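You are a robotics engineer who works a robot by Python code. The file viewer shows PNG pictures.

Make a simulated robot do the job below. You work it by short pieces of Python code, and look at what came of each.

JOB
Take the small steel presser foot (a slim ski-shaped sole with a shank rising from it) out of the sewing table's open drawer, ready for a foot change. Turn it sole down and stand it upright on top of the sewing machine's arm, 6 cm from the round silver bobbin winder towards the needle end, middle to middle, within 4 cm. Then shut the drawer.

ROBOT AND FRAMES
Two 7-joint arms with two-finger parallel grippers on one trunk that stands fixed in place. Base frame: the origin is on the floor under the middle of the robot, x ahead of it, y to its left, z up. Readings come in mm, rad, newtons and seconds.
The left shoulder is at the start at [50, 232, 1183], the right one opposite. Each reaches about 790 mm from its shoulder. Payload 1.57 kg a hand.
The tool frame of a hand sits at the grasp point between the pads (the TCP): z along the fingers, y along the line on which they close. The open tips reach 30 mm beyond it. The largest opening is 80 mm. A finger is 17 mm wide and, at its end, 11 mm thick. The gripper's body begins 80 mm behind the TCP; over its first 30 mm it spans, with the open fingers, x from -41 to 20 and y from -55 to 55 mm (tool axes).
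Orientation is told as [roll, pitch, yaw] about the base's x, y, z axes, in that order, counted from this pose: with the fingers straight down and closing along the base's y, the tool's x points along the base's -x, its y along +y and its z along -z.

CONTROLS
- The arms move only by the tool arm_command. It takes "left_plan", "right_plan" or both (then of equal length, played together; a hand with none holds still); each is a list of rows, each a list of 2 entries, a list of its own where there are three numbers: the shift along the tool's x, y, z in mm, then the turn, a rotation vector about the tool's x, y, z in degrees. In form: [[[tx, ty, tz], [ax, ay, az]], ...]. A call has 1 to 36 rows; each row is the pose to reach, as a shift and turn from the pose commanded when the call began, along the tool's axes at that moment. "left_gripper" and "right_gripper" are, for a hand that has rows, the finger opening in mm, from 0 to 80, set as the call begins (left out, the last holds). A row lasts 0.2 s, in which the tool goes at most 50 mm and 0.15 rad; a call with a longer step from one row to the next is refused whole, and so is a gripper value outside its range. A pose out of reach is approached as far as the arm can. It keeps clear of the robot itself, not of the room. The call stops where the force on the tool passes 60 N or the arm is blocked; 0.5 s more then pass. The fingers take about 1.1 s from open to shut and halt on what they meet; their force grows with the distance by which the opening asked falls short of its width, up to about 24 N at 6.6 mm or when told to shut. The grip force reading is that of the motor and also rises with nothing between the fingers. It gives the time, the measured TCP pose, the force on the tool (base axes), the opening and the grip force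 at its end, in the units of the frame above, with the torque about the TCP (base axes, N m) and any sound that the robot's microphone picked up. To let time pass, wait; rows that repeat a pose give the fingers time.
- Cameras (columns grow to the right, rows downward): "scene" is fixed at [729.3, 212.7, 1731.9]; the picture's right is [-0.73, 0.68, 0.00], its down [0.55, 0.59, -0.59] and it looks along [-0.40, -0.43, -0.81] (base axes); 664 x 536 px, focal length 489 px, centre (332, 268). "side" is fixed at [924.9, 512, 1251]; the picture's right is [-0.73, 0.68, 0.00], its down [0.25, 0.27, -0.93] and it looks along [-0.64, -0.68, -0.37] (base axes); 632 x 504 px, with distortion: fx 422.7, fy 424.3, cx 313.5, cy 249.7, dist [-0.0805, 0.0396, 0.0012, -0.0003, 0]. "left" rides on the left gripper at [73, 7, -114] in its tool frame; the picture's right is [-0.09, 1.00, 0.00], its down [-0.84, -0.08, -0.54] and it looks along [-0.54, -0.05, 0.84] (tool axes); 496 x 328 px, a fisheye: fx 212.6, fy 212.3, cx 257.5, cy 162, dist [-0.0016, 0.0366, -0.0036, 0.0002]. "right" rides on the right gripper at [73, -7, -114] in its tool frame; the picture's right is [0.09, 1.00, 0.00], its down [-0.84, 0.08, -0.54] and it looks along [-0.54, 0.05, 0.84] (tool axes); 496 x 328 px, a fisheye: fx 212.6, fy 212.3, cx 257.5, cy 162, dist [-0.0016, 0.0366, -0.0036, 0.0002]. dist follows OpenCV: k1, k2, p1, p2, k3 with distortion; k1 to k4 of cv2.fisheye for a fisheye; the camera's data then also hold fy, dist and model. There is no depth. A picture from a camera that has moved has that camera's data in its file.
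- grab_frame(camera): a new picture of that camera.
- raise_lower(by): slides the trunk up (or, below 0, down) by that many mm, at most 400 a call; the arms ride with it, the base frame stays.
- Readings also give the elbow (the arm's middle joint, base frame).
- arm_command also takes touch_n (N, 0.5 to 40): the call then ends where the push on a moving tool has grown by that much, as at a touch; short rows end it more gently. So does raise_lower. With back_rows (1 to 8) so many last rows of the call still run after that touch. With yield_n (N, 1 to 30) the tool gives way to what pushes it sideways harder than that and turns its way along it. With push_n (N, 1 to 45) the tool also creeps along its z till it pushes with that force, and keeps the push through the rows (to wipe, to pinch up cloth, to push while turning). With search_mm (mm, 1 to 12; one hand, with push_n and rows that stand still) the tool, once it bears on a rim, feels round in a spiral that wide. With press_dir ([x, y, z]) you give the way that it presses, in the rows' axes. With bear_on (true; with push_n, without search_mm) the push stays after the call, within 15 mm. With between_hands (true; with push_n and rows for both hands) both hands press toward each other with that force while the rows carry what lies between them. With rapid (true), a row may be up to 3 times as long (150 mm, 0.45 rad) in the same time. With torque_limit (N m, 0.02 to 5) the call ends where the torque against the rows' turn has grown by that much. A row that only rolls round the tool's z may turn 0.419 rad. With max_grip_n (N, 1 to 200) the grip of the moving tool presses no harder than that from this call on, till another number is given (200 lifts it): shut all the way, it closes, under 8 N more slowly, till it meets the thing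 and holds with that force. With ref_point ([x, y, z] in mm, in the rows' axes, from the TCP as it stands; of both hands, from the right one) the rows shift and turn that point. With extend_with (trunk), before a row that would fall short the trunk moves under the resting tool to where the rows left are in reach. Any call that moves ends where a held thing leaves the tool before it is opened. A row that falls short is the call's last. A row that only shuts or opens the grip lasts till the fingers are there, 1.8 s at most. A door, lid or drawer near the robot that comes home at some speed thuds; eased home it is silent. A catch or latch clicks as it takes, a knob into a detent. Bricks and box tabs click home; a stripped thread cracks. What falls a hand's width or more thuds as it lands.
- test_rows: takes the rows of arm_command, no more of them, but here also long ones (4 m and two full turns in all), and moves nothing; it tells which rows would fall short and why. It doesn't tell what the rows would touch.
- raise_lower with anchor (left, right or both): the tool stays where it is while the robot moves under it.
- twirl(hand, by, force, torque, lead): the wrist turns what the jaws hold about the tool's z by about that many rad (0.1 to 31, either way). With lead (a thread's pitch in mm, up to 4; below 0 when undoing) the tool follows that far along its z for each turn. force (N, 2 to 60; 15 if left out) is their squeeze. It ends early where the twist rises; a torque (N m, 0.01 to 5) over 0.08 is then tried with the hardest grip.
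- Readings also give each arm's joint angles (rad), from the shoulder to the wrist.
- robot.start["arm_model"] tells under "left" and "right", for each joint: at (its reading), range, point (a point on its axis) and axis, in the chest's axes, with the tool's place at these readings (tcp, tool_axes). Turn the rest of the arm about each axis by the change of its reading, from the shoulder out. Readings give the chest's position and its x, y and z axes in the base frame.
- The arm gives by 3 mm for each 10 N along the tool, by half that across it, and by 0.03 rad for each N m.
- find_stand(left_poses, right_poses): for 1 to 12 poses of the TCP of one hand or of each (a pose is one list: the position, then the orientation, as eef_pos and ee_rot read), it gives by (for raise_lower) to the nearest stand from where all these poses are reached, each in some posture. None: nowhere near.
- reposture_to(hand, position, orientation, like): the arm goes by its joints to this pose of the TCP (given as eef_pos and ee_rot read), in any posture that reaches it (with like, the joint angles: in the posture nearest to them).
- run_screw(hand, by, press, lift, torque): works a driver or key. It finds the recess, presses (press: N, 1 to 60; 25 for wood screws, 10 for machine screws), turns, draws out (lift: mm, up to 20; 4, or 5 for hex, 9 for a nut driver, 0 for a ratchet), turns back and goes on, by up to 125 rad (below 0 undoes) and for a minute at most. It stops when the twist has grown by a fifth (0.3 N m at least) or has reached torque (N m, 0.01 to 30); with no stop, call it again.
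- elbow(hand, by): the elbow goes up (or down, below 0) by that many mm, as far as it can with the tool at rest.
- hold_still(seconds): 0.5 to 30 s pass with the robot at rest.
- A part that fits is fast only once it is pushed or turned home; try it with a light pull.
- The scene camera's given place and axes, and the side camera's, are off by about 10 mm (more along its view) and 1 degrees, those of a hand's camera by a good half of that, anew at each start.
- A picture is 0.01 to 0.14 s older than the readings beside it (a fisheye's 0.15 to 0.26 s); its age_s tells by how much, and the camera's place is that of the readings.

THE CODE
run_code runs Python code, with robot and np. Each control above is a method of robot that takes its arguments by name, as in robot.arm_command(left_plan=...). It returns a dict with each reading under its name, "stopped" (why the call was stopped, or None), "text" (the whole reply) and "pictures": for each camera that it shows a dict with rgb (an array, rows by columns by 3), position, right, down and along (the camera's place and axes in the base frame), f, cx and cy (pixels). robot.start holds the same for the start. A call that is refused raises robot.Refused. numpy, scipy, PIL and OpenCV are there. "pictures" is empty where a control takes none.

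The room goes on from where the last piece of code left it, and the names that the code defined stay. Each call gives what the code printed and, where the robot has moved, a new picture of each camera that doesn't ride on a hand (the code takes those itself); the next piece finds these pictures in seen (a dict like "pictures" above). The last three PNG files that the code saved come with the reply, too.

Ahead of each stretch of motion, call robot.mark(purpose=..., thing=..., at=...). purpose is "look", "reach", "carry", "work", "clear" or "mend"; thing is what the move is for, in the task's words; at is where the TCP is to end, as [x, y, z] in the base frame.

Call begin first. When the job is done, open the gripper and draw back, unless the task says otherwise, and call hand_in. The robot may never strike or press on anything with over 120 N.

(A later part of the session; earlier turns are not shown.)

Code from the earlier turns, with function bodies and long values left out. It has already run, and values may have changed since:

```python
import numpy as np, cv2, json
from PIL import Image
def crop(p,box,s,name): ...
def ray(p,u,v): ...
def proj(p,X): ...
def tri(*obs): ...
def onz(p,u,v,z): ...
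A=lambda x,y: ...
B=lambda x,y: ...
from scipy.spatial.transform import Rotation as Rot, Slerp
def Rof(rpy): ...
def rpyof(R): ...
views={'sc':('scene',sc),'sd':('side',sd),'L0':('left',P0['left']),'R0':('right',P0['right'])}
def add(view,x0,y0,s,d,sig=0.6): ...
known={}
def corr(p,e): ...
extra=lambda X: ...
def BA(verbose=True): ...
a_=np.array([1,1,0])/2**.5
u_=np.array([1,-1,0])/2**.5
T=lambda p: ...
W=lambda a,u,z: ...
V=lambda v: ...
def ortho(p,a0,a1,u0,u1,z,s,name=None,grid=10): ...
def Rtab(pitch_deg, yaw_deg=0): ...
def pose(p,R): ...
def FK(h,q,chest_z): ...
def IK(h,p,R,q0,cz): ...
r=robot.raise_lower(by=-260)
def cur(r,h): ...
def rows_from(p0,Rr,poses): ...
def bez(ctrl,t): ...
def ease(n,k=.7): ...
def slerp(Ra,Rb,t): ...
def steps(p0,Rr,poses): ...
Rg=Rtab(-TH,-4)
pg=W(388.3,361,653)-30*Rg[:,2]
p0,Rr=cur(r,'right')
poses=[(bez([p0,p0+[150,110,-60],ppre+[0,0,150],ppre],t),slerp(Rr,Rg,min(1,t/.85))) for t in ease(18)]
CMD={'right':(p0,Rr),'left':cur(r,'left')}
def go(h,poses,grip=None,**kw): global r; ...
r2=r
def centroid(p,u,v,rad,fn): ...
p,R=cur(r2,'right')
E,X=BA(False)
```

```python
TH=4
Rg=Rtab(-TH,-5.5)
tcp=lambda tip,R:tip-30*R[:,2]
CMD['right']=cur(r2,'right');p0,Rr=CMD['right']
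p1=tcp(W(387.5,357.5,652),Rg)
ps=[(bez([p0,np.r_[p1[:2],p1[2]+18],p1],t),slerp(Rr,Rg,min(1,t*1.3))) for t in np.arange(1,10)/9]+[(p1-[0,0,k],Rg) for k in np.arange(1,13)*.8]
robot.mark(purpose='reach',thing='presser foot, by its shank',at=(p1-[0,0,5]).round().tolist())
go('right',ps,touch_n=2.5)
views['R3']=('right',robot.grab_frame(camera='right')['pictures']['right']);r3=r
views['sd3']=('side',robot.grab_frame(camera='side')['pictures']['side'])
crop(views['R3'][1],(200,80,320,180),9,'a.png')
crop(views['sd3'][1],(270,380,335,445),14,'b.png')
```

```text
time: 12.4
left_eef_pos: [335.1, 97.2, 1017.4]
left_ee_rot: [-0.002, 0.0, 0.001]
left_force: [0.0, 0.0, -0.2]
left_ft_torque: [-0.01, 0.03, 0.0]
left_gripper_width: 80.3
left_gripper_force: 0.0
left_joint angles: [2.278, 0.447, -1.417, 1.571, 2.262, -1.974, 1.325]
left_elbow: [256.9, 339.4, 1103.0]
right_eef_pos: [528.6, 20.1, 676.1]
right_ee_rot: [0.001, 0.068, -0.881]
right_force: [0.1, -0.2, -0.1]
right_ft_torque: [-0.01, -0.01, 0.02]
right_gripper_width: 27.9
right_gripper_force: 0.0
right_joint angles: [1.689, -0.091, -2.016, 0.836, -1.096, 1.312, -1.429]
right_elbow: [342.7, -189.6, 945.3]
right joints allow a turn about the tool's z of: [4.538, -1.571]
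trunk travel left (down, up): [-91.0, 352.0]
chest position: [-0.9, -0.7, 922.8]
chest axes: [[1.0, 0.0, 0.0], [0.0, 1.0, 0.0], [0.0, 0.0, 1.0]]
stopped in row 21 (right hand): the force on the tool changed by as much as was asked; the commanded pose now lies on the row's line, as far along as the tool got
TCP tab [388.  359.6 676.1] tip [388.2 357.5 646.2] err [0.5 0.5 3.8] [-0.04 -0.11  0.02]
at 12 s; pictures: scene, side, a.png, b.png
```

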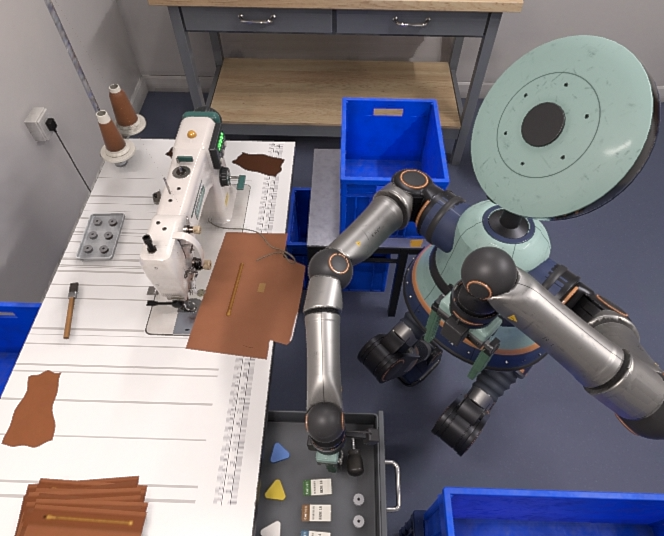

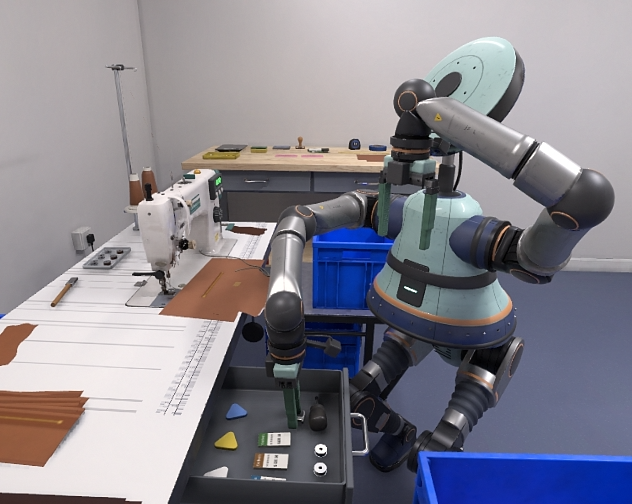

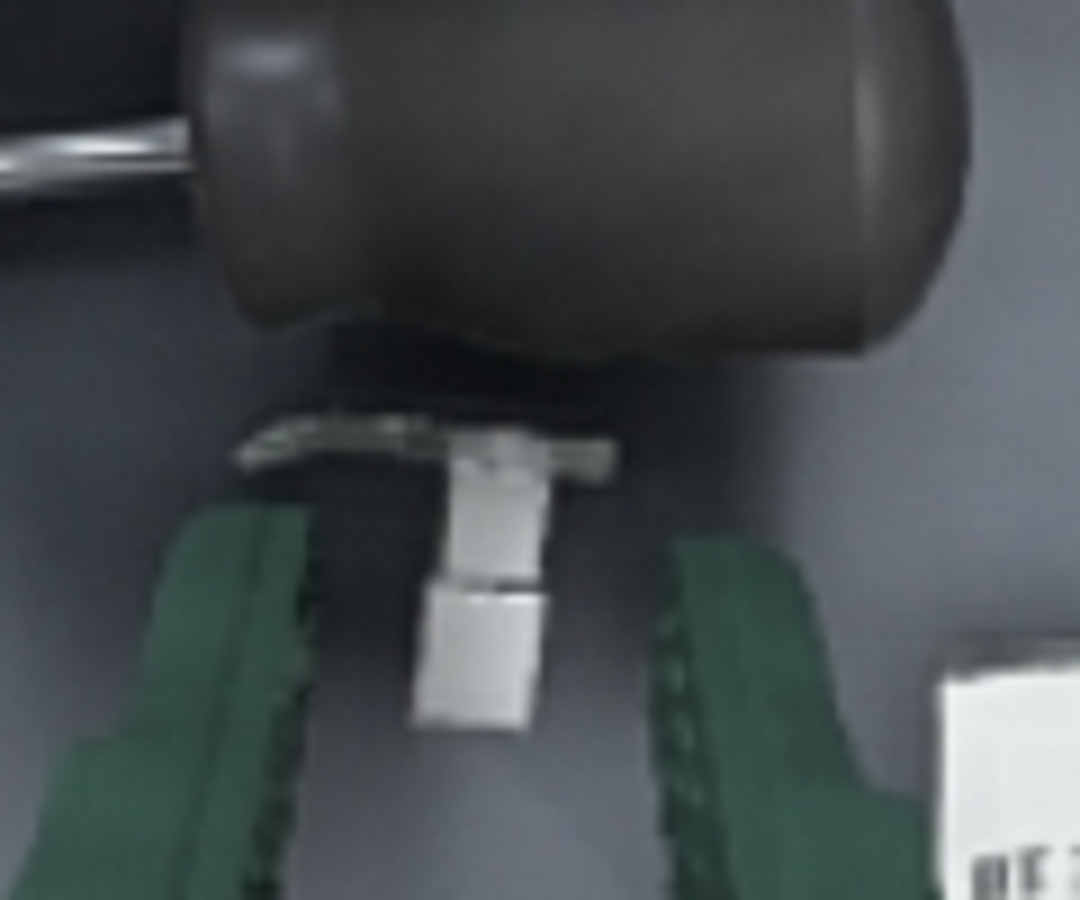

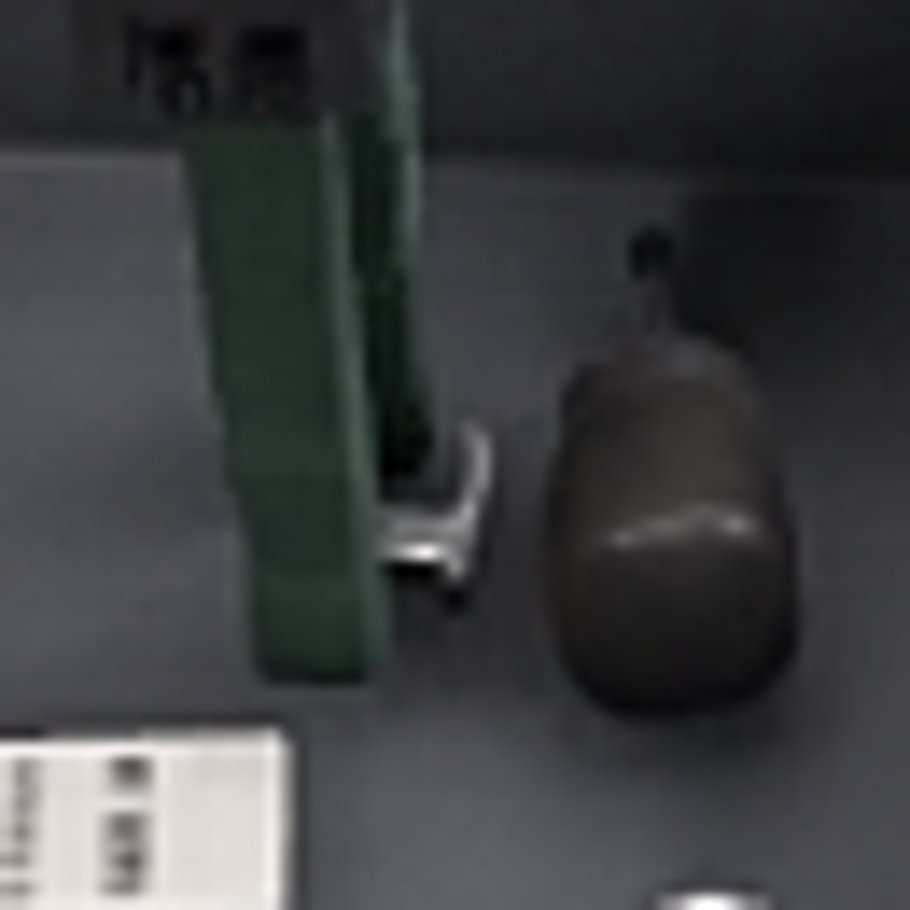

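```python
robot.mark(purpose='reach',thing='presser foot, by its shank',at=CMD['right'][0].round().tolist())
go('right',[CMD['right']],grip=0,max_grip_n=10)
views['R4']=('right',robot.grab_frame(camera='right')['pictures']['right']);r4=r
views['sd4']=('side',robot.grab_frame(camera='side')['pictures']['side'])
crop(views['R4'][1],(200,80,320,180),9,'a.png')
crop(views['sd4'][1],(270,380,335,445),14,'b.png')
```

```text
time: 13.8
left_eef_pos: [335.1, 97.2, 1017.5]
left_ee_rot: [-0.002, 0.0, 0.001]
left_force: [-0.5, 0.2, 0.1]
left_mean force: [0.11, -0.1, 0.06]
left_ft_torque: [-0.03, 0.0, -0.01]
left_gripper_width: 80.3
left_gripper_force: 0.1
left_joint angles: [2.278, 0.447, -1.417, 1.571, 2.262, -1.974, 1.325]
left_elbow: [256.9, 339.4, 1103.0]
right_eef_pos: [528.6, 20.1, 676.1]
right_ee_rot: [0.0, 0.071, -0.882]
right_force: [0.7, 0.3, -0.2]
right_mean force: [0.15, 0.24, 0.2]
right_ft_torque: [0.03, -0.02, -0.01]
right_gripper_width: 9.2
right_gripper_force: 14.6
right_joint angles: [1.689, -0.089, -2.016, 0.838, -1.096, 1.312, -1.429]
right_elbow: [342.7, -189.6, 945.3]
right joints allow a turn about the tool's z of: [4.538, -1.571]
trunk travel left (down, up): [-91.0, 352.0]
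chest position: [-0.9, -0.7, 922.8]
chest axes: [[1.0, 0.0, 0.0], [0.0, 1.0, 0.0], [0.0, 0.0, 1.0]]
TCP tab [388.  359.6 676.1] tip [388.2 357.4 646.2] err [0. 0. 0.] [ 0.1   0.15 -0.05]
at 14 s; pictures: scene, side, a.png, b.png
```

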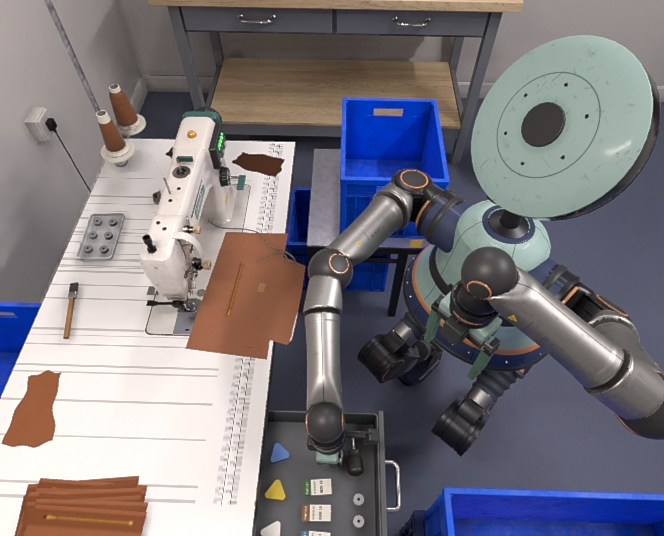

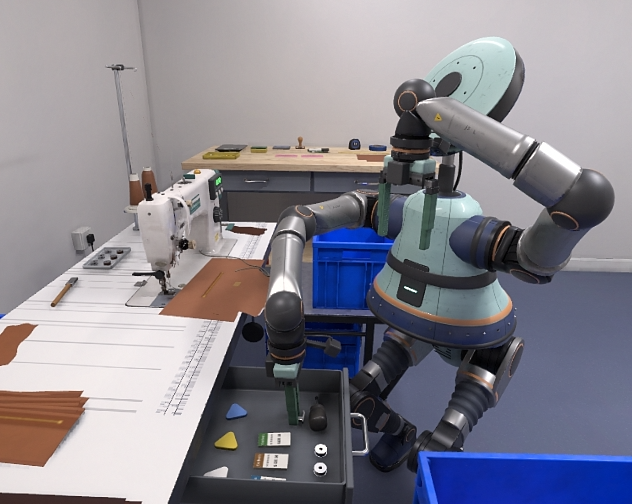

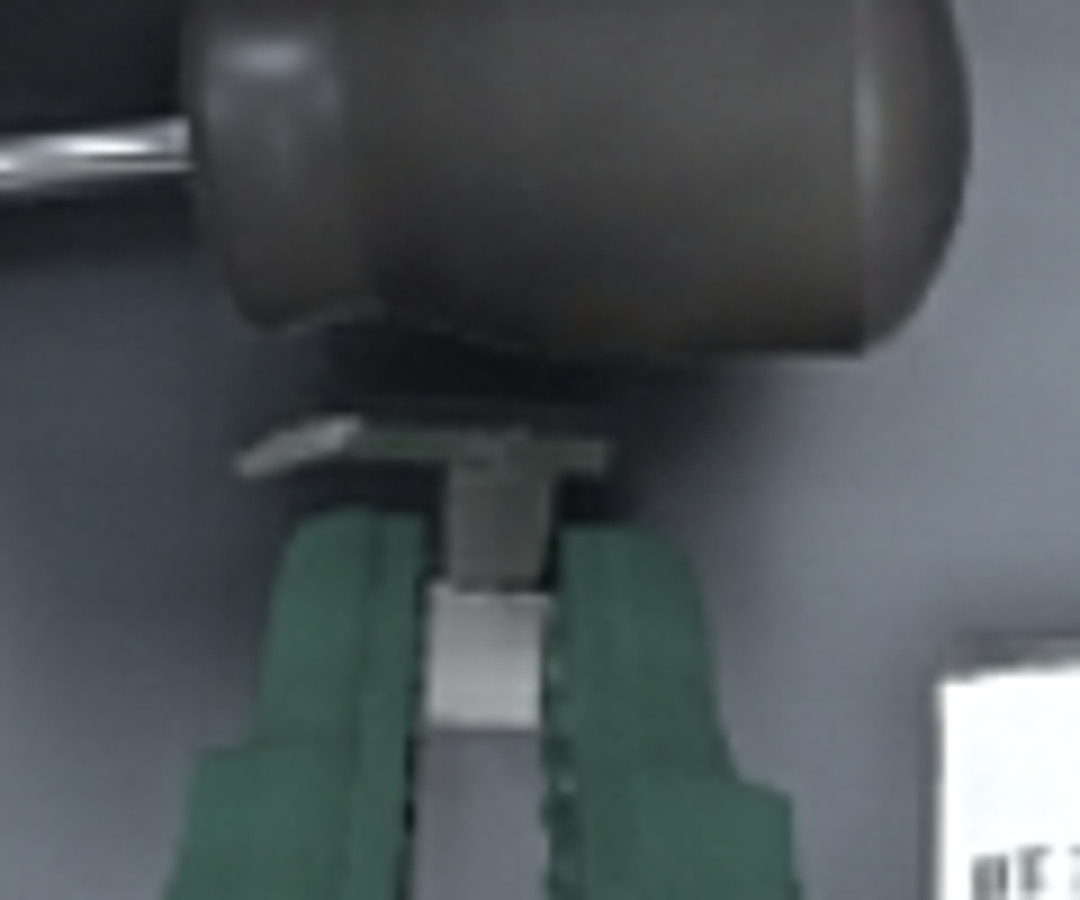

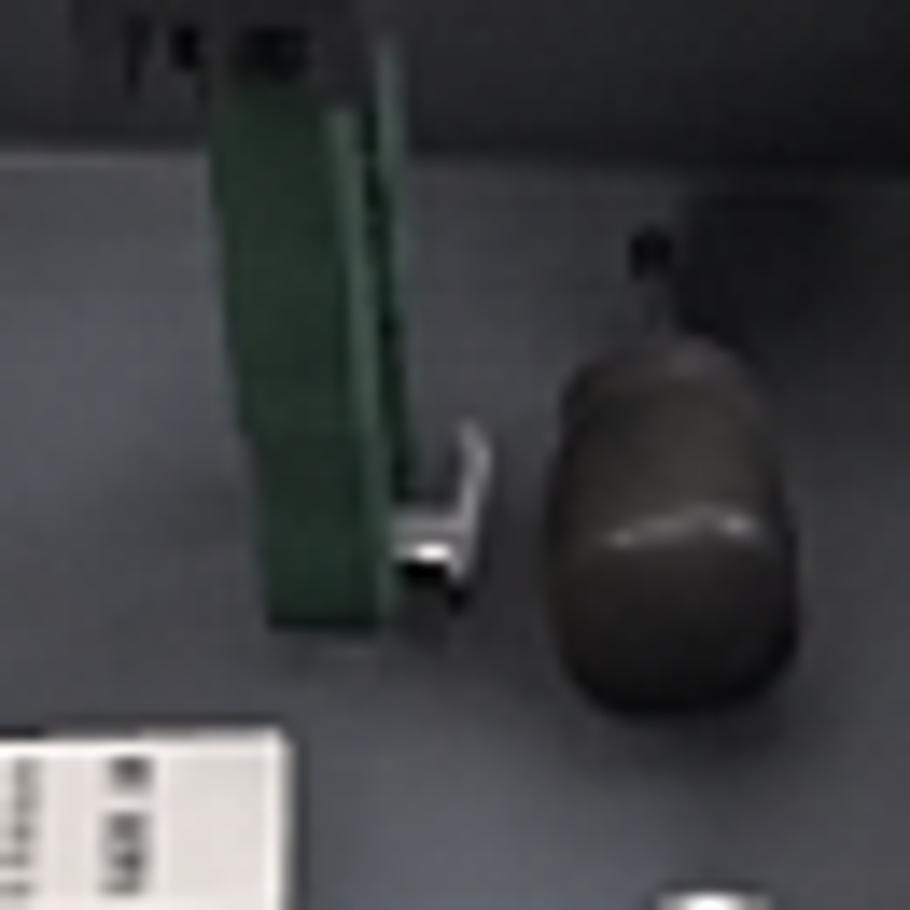

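```python
p0,Rr=CMD['right']
robot.mark(purpose='carry',thing='presser foot, out of the drawer',at=(p0+[0,0,80]).round().tolist())
go('right',[(p0+[0,0,80*t],Rr) for t in ease(7,.9)])
views['R5']=('right',robot.grab_frame(camera='right')['pictures']['right']);r5=r
views['sd5']=('side',robot.grab_frame(camera='side')['pictures']['side'])
views['L5']=('left',robot.grab_frame(camera='left')['pictures']['left'])
crop(views['R5'][1],(200,80,320,180),9,'a.png')
def around(v,Pt,rad,s,name):
    u,w=np.round(proj(V(v),Pt)[0]).astype(int);print(v,'origin',u-rad,w-rad);crop(views[v][1],(u-rad,w-rad,u+rad,w+rad),s,name)
p,R=cur(r,'right')
around('sd5',p+30*R[:,2],25,18,'b.png');around('L5',p+30*R[:,2],25,18,'c.png')
```

```text
time: 15.6
left_eef_pos: [335.1, 97.2, 1017.5]
left_ee_rot: [-0.002, 0.0, 0.001]
left_force: [0.0, 0.6, -0.6]
left_ft_torque: [0.02, 0.01, 0.01]
left_gripper_width: 80.3
left_gripper_force: 0.0
left_joint angles: [2.278, 0.447, -1.417, 1.571, 2.262, -1.974, 1.325]
left_elbow: [256.9, 339.4, 1103.0]
right_eef_pos: [529.6, 20.4, 757.5]
right_ee_rot: [0.0, 0.071, -0.882]
right_force: [-0.2, -0.4, -0.4]
right_ft_torque: [-0.01, 0.01, -0.01]
right_gripper_width: 9.2
right_gripper_force: 13.6
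right_joint angles: [1.822, -0.079, -1.943, 0.833, -1.052, 1.454, -1.429]
right_elbow: [335.1, -189.5, 986.7]
right joints allow a turn about the tool's z of: [4.538, -1.571]
trunk travel left (down, up): [-91.0, 352.0]
chest position: [-0.9, -0.7, 922.8]
chest axes: [[1.0, 0.0, 0.0], [0.0, 1.0, 0.0], [0.0, 0.0, 1.0]]
TCP tab [388.9 360.1 757.5] tip [389.1 357.9 727.6] err [1.  0.3 1.4] [ 0.1   0.15 -0.05]
sd5 origin 268 361
L5 origin 208 143
at 16 s; pictures: scene, side, a.png, b.png, c.png
```

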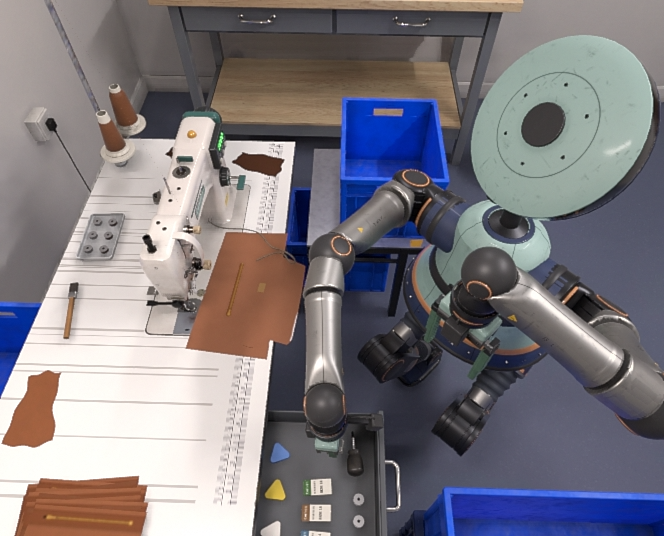

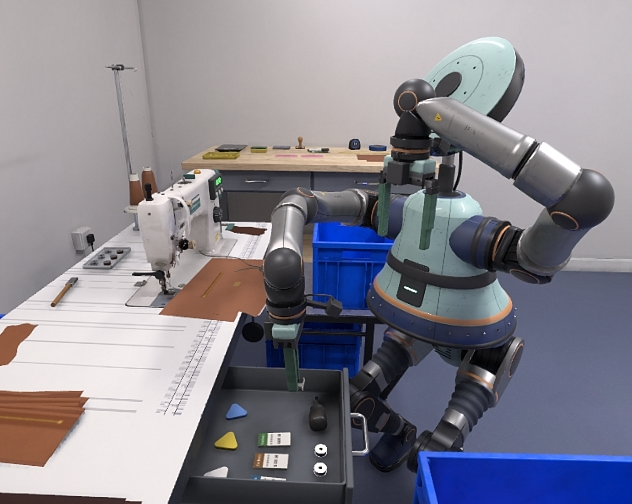

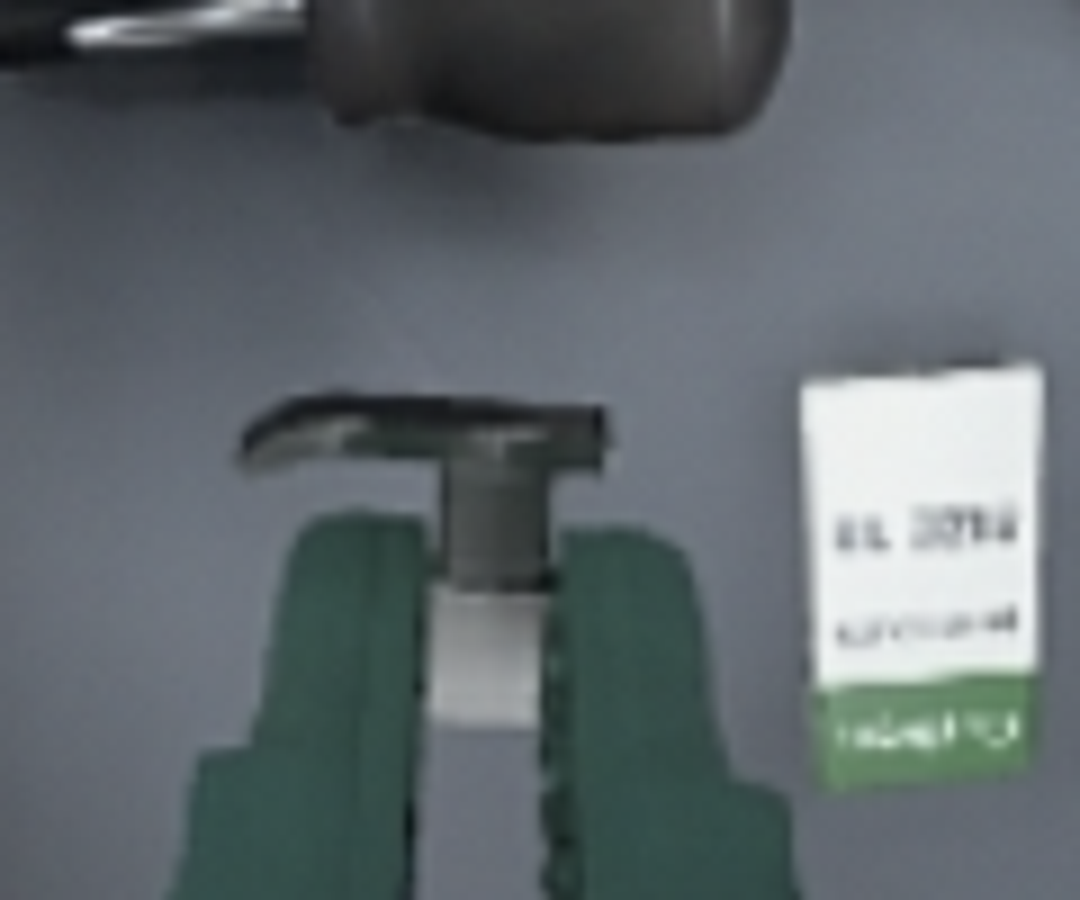

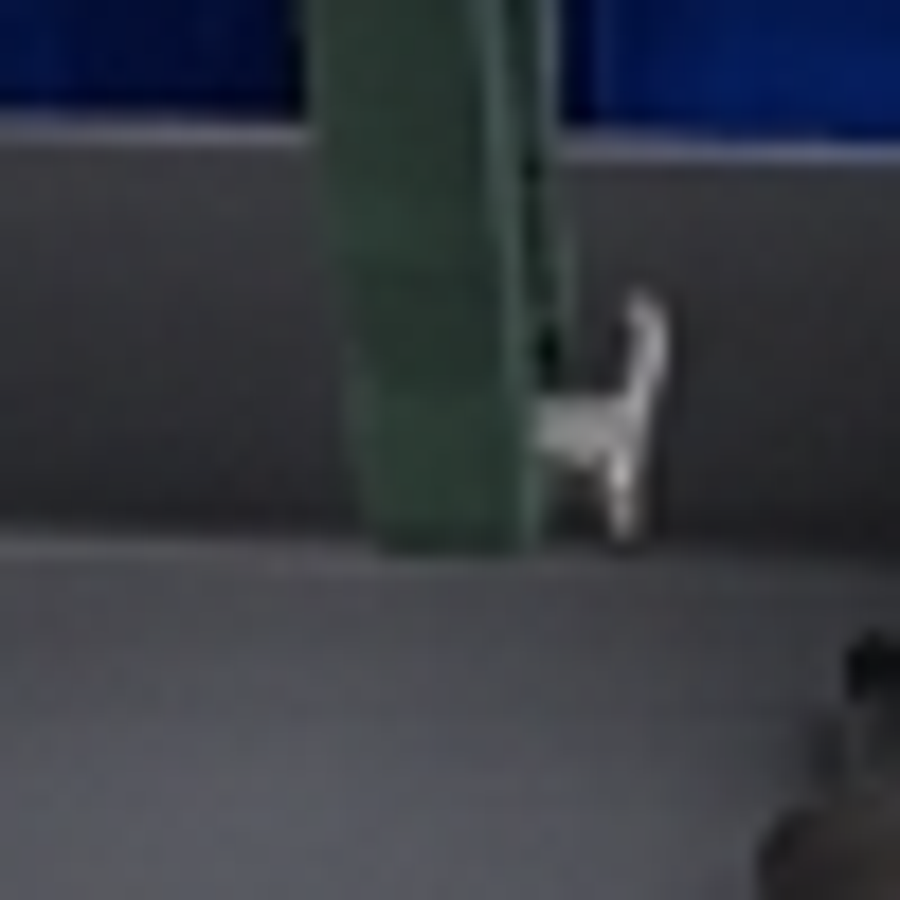

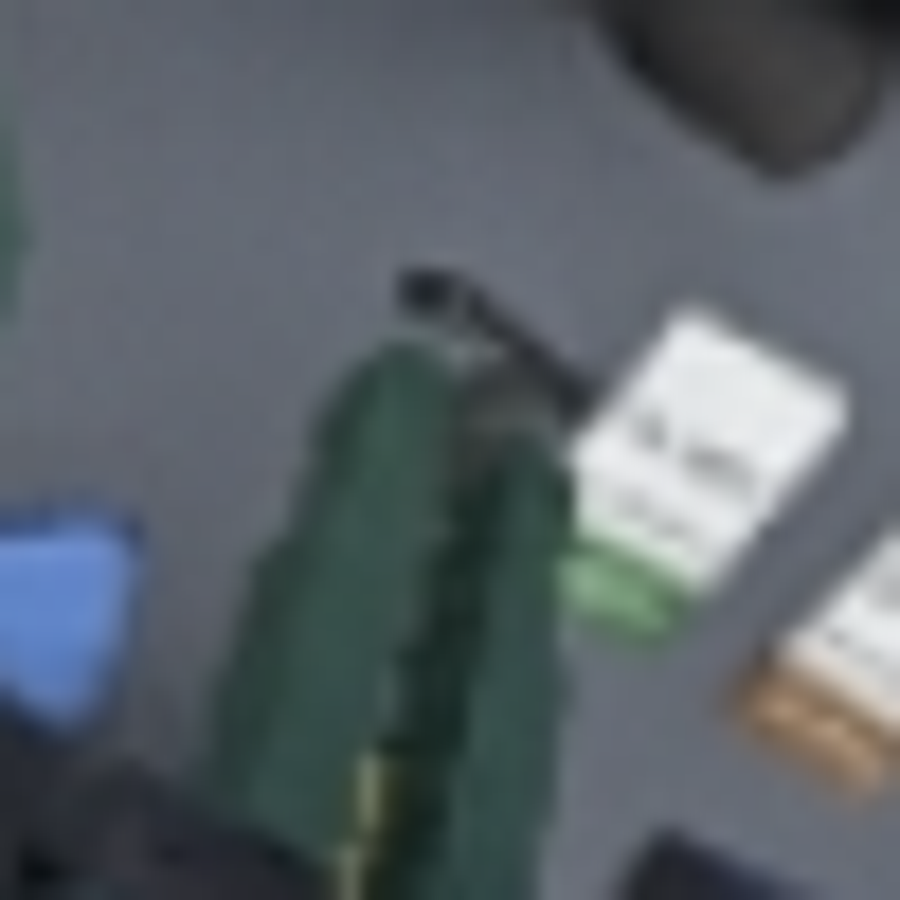

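```python
ims=[ortho(V(v),-140,60,650,750,988.3,5,grid=10) for v in ('sc','R0','R1','sd')]
def st(im):
    im=im.astype(float);lo,hi=np.percentile(im,8),np.percentile(im,99.5);return np.clip((im-lo)/(hi-lo)*255,0,255).astype(np.uint8)
Image.fromarray(np.vstack([st(i) for i in ims[:2]])).save('a.png');Image.fromarray(np.vstack([st(i) for i in ims[2:]])).save('b.png')
crop(views['R1'][1],(5,190,105,280),10,'c.png')
p,R=cur(r5,'right')
for n,(x,y),zz in [('heel near bottom',(606,442),24),('heel far bottom',(606,406),32),('toe',(240,468),24),('top',(483,726),25.5),('flat start',(325,394),32)]:
    o,d=ray(V('R5'),200+(x+.5)/9-.5,80+(y+.5)/9-.5);o=R.T@(o-p);d=R.T@d;print(n,(o+d*(zz-o[2])/d[2]).round(1))
```

```text
heel near bottom [20.2  7.1 24. ]
heel far bottom [19.9  7.5 32. ]
toe [ 15.9 -21.   24. ]
top [-7.3 -0.3 25.5]
flat start [ 19.2 -15.1  32. ]
at 16 s; pictures: a.png, b.png, c.png
```

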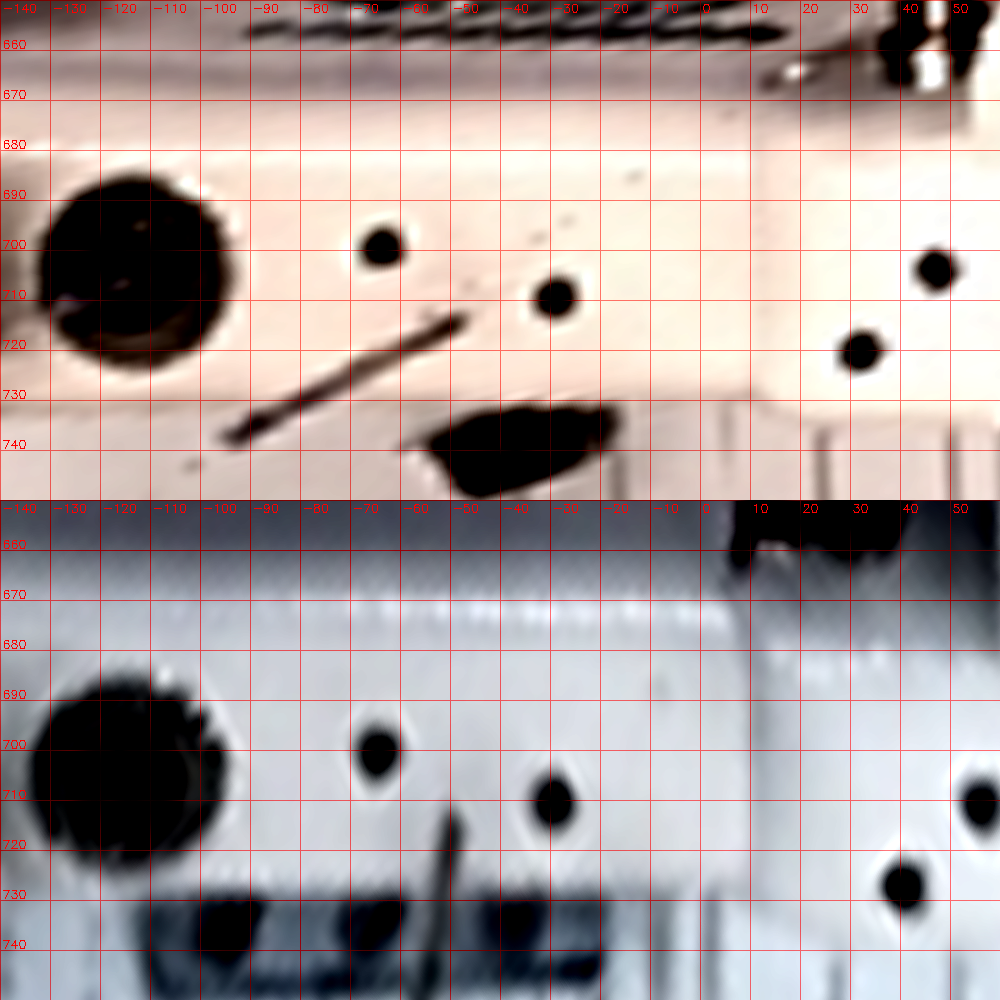

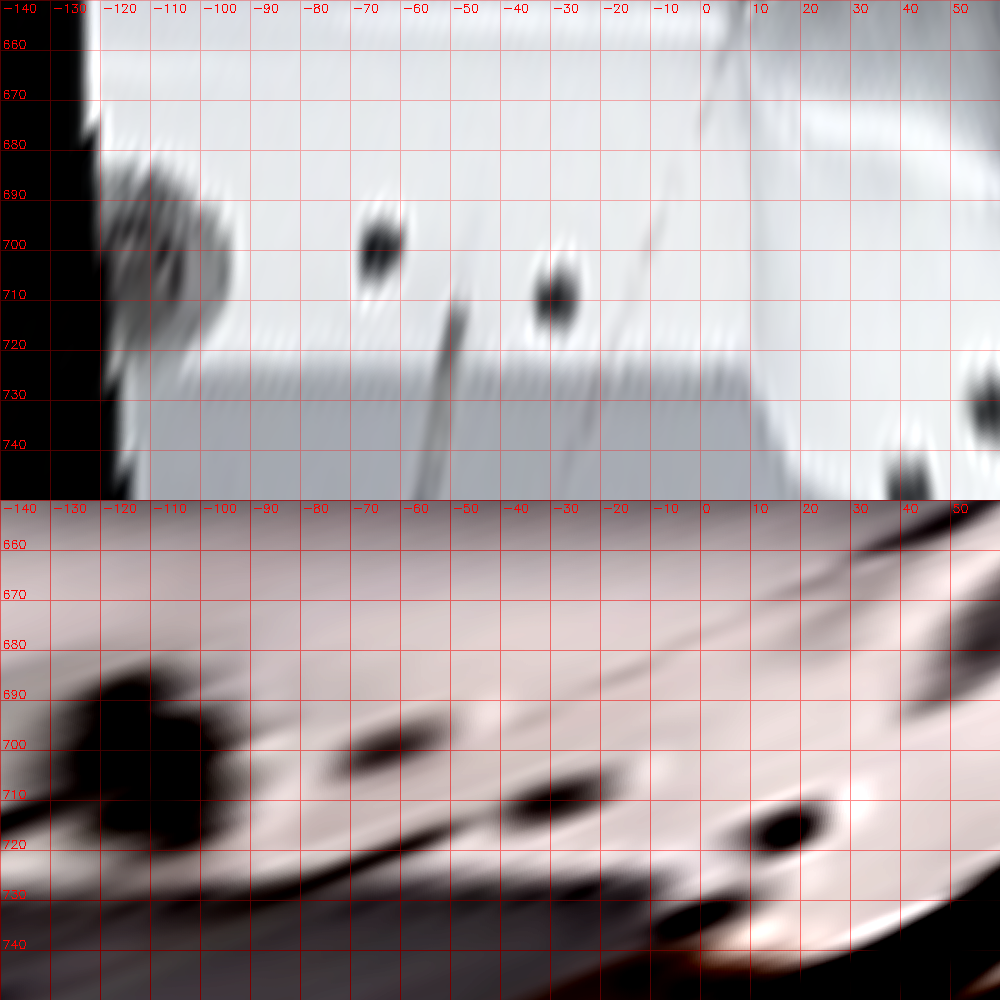

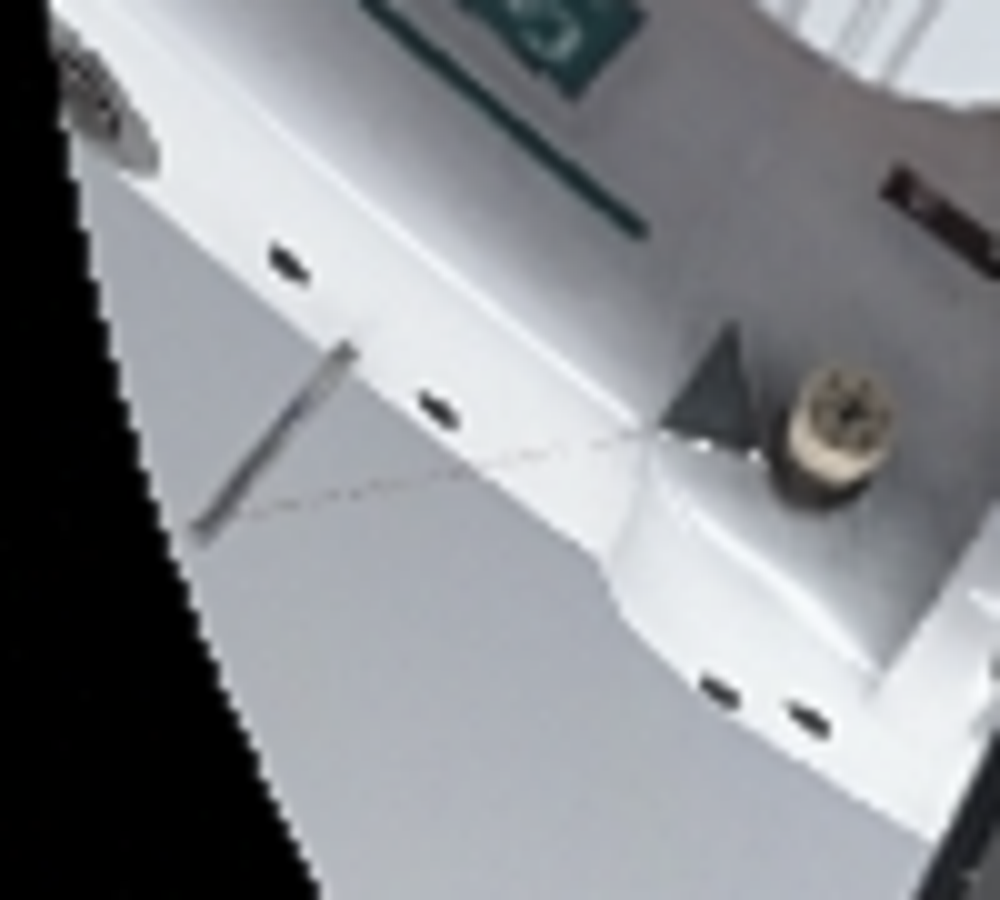

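```python
cp=lambda v,x0,y0,s,x,y:(V(v),x0+(x+.5)/s-.5,y0+(y+.5)/s-.5)
print('panel',T(tri(cp('R0',20,40,6,348,335),cp('L0',10,70,7,157,395))[0]),T(tri(cp('R0',20,40,6,443,272),cp('L0',10,70,7,243,325))[0]))
print('knob',T(tri(cp('R0',20,40,6,764,668),cp('L0',10,70,7,527,637),cp('R1',5,190,10,850,410))[0]))
SOLE=np.array([20,0,28.])
Rp=Rtab(88.5,20);pp=W(-45.5,696.5,988)-Rp@SOLE
print(T(pp),T(100*Rp[:,2]),T(100*Rp[:,1]))
CMD['right']=cur(r5,'right');p0,Rr=CMD['right']
pe=pp+[0,0,22]-8*Rp[:,2]
ps=[(bez([p0,p0+[0,0,170],pe-230*Rp[:,2]+[0,0,10],pe],t),slerp(Rr,Rp,np.clip((t-.05)/.88,0,1))) for t in ease(28,.8)]
print(steps(p0,Rr,ps),robot.test_rows(right_plan=rows_from(p0,Rr,ps+[(pp,Rp),(pp-60*Rp[:,2],Rp)]))['text'])
boxes={'head':((5,130),(625,745),(750,1040)),'arm':((-290,10),(668,745),(750,988)),'panel':((-290,-175),(630,680),(850,1000)),'table':((-500,800),(495,1100),(700,755)),'left':((230,380),(60,260),(980,1280))}
hp=np.array([[x,y,z] for x in(-41,20) for y in(-55,0,55) for z in(-80,-110,-160)]+[[95,y,z] for y in(-30,20) for z in(-95,-135)]+[[20,-21,32],[20,16,32]])
for n,b in boxes.items():
    b=np.array(b);d=[]
    for p,R in ps+[(pp,Rp)]:
        q=np.array([T(p+R@h) for h in hp]);d.append(np.linalg.norm(np.maximum(0,np.maximum(b[:,0]-q,q-b[:,1])),axis=1))
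    d=np.array(d);print(n,d[:,:-2].min().round(),d[:-1,-2:].min().round())
q=np.array(r5['right_joint angles'])
for i,(p,R) in enumerate(ps):
    q,e=IK('right',p,R,q,923)
    if i%3==0: print(i,T(p),q.round(2),round(e,1),T(FK('right',q,923)[2][3]))
```

```text
panel [-202.4  665.5  973. ] [-200.2  647.9  921.2]
knob [ 31.9 642.8 969.6]
[ -54.9  670.7 1008.7] [34.2 93.9 -2.6] [ 94.  -34.2   0. ]
(np.float64(41.98649255890322), 0.09431570026022763) every row is in reach
head 60.0 37.0
arm 54.0 22.0
panel 44.0 101.0
table 119.0 150.0
left 0.0 165.0
0 [388.7 360.1 762.7] [ 1.83 -0.08 -1.94  0.82 -1.05  1.47 -1.43] 0.0 [102.3 370.3 990.5]
3 [381.  361.5 793.8] [ 1.9  -0.05 -1.93  0.89 -1.05  1.49 -1.41] 0.0 [  93.   372.5 1012.4]
6 [346.7 368.3 841.7] [ 2.09  0.05 -1.95  1.19 -1.12  1.48 -1.29] 0.0 [  57.1  381.1 1062.9]
9 [274.6 385.5 896.4] [ 2.33  0.24 -1.97  1.59 -1.23  1.49 -1.18] 0.0 [ -13.9  389.7 1117.3]
12 [172.7 416.8 948.6] [ 2.59  0.53 -2.    2.01 -1.37  1.57 -1.16] 0.0 [-120.   395.3 1143.7]
15 [ 66.  462.9 990.4] [ 2.84  0.93 -2.07  2.34 -1.61  1.7  -1.35] 0.0 [-241.6  404.5 1102.9]
18 [ -16.8  520.5 1017.6] [ 2.97  1.43 -2.08  2.49 -1.99  1.78 -1.82] 0.0 [-319.4  418.   978. ]
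21 [ -58.8  581.4 1030.1] [ 2.93  1.81 -2.06  2.46 -2.34  1.55 -2.26] 0.0 [-335.2  403.2  868.4]
24 [ -64.8  633.6 1032.3] [ 2.88  1.92 -2.13  2.34 -2.5   1.25 -2.39] 0.0 [-336.5  391.4  838.7]
27 [ -57.6  663.2 1030.9] [ 2.87  1.87 -2.2   2.24 -2.54  1.15 -2.36] 0.0 [-336.4  396.9  852. ]
at 16 s; pictures: scene, side
```

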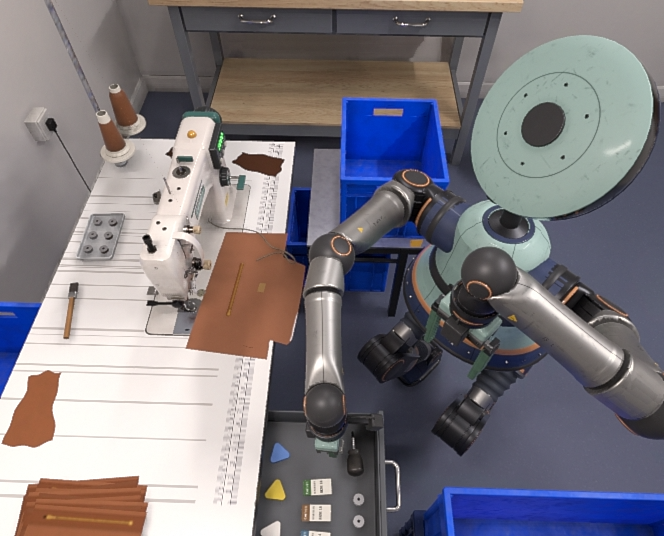

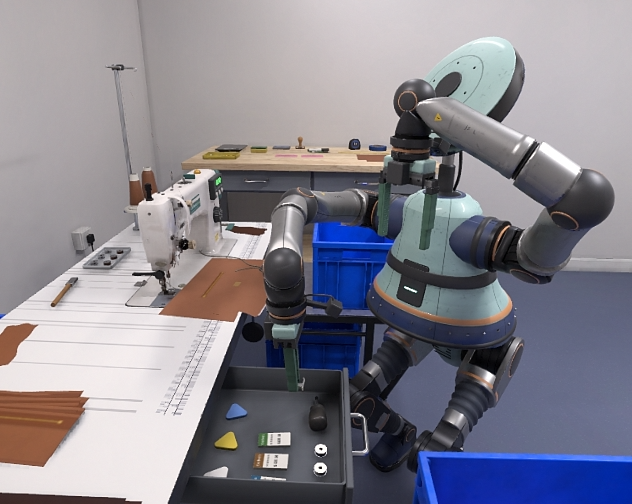

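```python
ps=[(bez([p0,p0+[0,0,190]+50*u_,pe-150*Rp[:,2]+[0,0,10]-25*a_,pe],t),slerp(Rr,Rp,np.clip((t-.1)/.88,0,1))) for t in ease(28,.8)]
print(steps(p0,Rr,ps),robot.test_rows(right_plan=rows_from(p0,Rr,ps+[(pp,Rp),(pp-60*Rp[:,2],Rp)]))['text'])
for n,b in boxes.items():
    b=np.array(b);d=[]
    for p,R in ps+[(pp,Rp)]:
        q=np.array([T(p+R@h) for h in hp]);d.append(np.linalg.norm(np.maximum(0,np.maximum(b[:,0]-q,q-b[:,1])),axis=1))
    d=np.array(d);print(n,d[:,:-2].min().round(),d[:-1,-2:].min().round())
q=np.array(r5['right_joint angles'])
for i,(p,R) in enumerate(ps):
    q,e=IK('right',p,R,q,923)
    if i%3==0: print(i,T(p),q.round(2),round(e,1),T(FK('right',q,923)[2][3]),T(FK('right',q,923)[2][5]))
```

```text
(np.float64(42.11762787531278), 0.09431570026022763) every row is in reach
head 60.0 33.0
arm 54.0 20.0
panel 44.0 100.0
table 118.0 134.0
left 26.0 188.0
0 [388.7 361.6 763.2] [ 1.83 -0.08 -1.94  0.82 -1.05  1.47 -1.44] 0.0 [102.3 370.4 990.4] [387.3 376.4 972.7]
3 [381.  372.  797.6] [ 1.89 -0.05 -1.92  0.81 -1.03  1.53 -1.46] 0.0 [  94.2  373.6 1007.1] [ 379.6  386.8 1007. ]
6 [346.9 391.8 848.6] [ 2.05  0.08 -1.93  1.05 -1.08  1.54 -1.4 ] 0.0 [  56.5  389.8 1051.8] [ 341.8  377.9 1058.1]
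9 [275.  422.1 904.8] [ 2.28  0.3  -1.96  1.45 -1.2   1.54 -1.33] 0.0 [ -20.   406.2 1103.4] [ 261.8  359.8 1104.9]
12 [173.5 462.3 956. ] [ 2.53  0.61 -2.01  1.86 -1.38  1.59 -1.34] 0.0 [-129.2  415.4 1124.2] [ 148.9  350.6 1132.1]
15 [ 67.  509.8 995.3] [ 2.76  1.   -2.07  2.17 -1.64  1.68 -1.52] 0.0 [-244.6  419.7 1081.7] [  29.1  356.5 1133.8]
18 [ -15.8  560.  1019.7] [ 2.91  1.42 -2.1   2.32 -1.99  1.72 -1.91] 0.0 [-316.   420.5  979.7] [ -66.8  379.  1113. ]
21 [ -58.1  606.8 1030.4] [ 2.91  1.73 -2.08  2.33 -2.27  1.54 -2.25] 0.0 [-334.5  408.8  891.2] [-120.1  412.4 1080. ]
24 [ -64.5  643.5 1032.2] [ 2.87  1.87 -2.12  2.29 -2.46  1.27 -2.37] 0.0 [-337.5  396.2  853.5] [-134.2  446.  1047.9]
27 [ -57.6  663.2 1030.9] [ 2.85  1.86 -2.18  2.24 -2.54  1.15 -2.35] 0.0 [-337.6  396.2  853.6] [-129.4  465.9 1036.4]
at 16 s; pictures: scene, side
```

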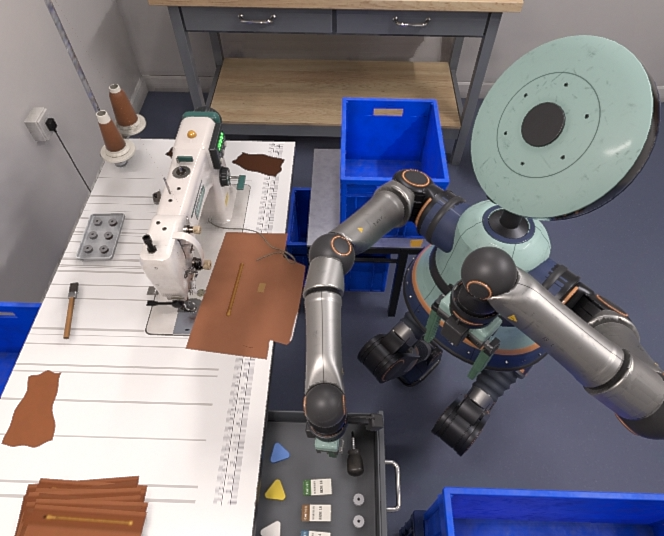

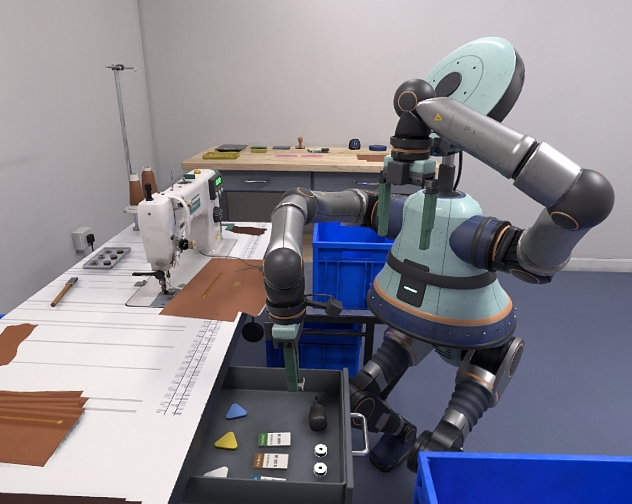

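```python
robot.mark(purpose='carry',thing="presser foot, sole down onto the sewing machine's arm",at=pp.round().tolist())
go('right',ps)
def snap(k):
    for c,n in (('right','R'),('left','L'),('scene','sc'),('side','sd')): views[n+str(k)]=(c,robot.grab_frame(camera=c)['pictures'][c])
snap(6);r6=r
crop(views['R6'][1],(160,50,360,210),6,'a.png')
p,R=cur(r,'right')
around('sc6',p+30*R[:,2],40,12,'b.png');around('sd6',p+30*R[:,2],35,14,'c.png')
```

```text
time: 21.7
left_eef_pos: [335.1, 97.2, 1017.5]
left_ee_rot: [-0.002, 0.0, 0.001]
left_force: [-0.5, -0.2, 0.7]
left_ft_torque: [0.04, 0.01, 0.01]
left_gripper_width: 80.3
left_gripper_force: 0.0
left_joint angles: [2.278, 0.447, -1.417, 1.571, 2.262, -1.976, 1.325]
left_elbow: [257.9, 339.7, 1101.1]
right_eef_pos: [428.2, -510.4, 1028.8]
right_ee_rot: [0.207, -1.543, -0.646]
right_force: [0.8, 0.1, 0.4]
right_ft_torque: [0.04, 0.01, 0.02]
right_gripper_width: 9.2
right_gripper_force: 13.9
right_joint angles: [2.513, 1.819, -1.911, 2.236, -2.534, 1.089, -2.253]
right_elbow: [24.0, -523.6, 874.0]
right joints allow a turn about the tool's z of: [5.411, -0.698]
trunk travel left (down, up): [-91.0, 352.0]
chest position: [-0.9, -0.7, 922.5]
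chest axes: [[1.0, 0.0, 0.0], [0.0, 1.0, 0.0], [0.0, 0.0, 1.0]]
TCP tab [ -58.1  663.7 1028.8] tip [ -47.9  691.9 1028. ] err [ 0.  -0.7 -2.1] [ 0.32 -0.09 -0.16]
sc6 origin 135 140
sd6 origin 144 138
at 22 s; pictures: scene, side, a.png, b.png, c.png
```

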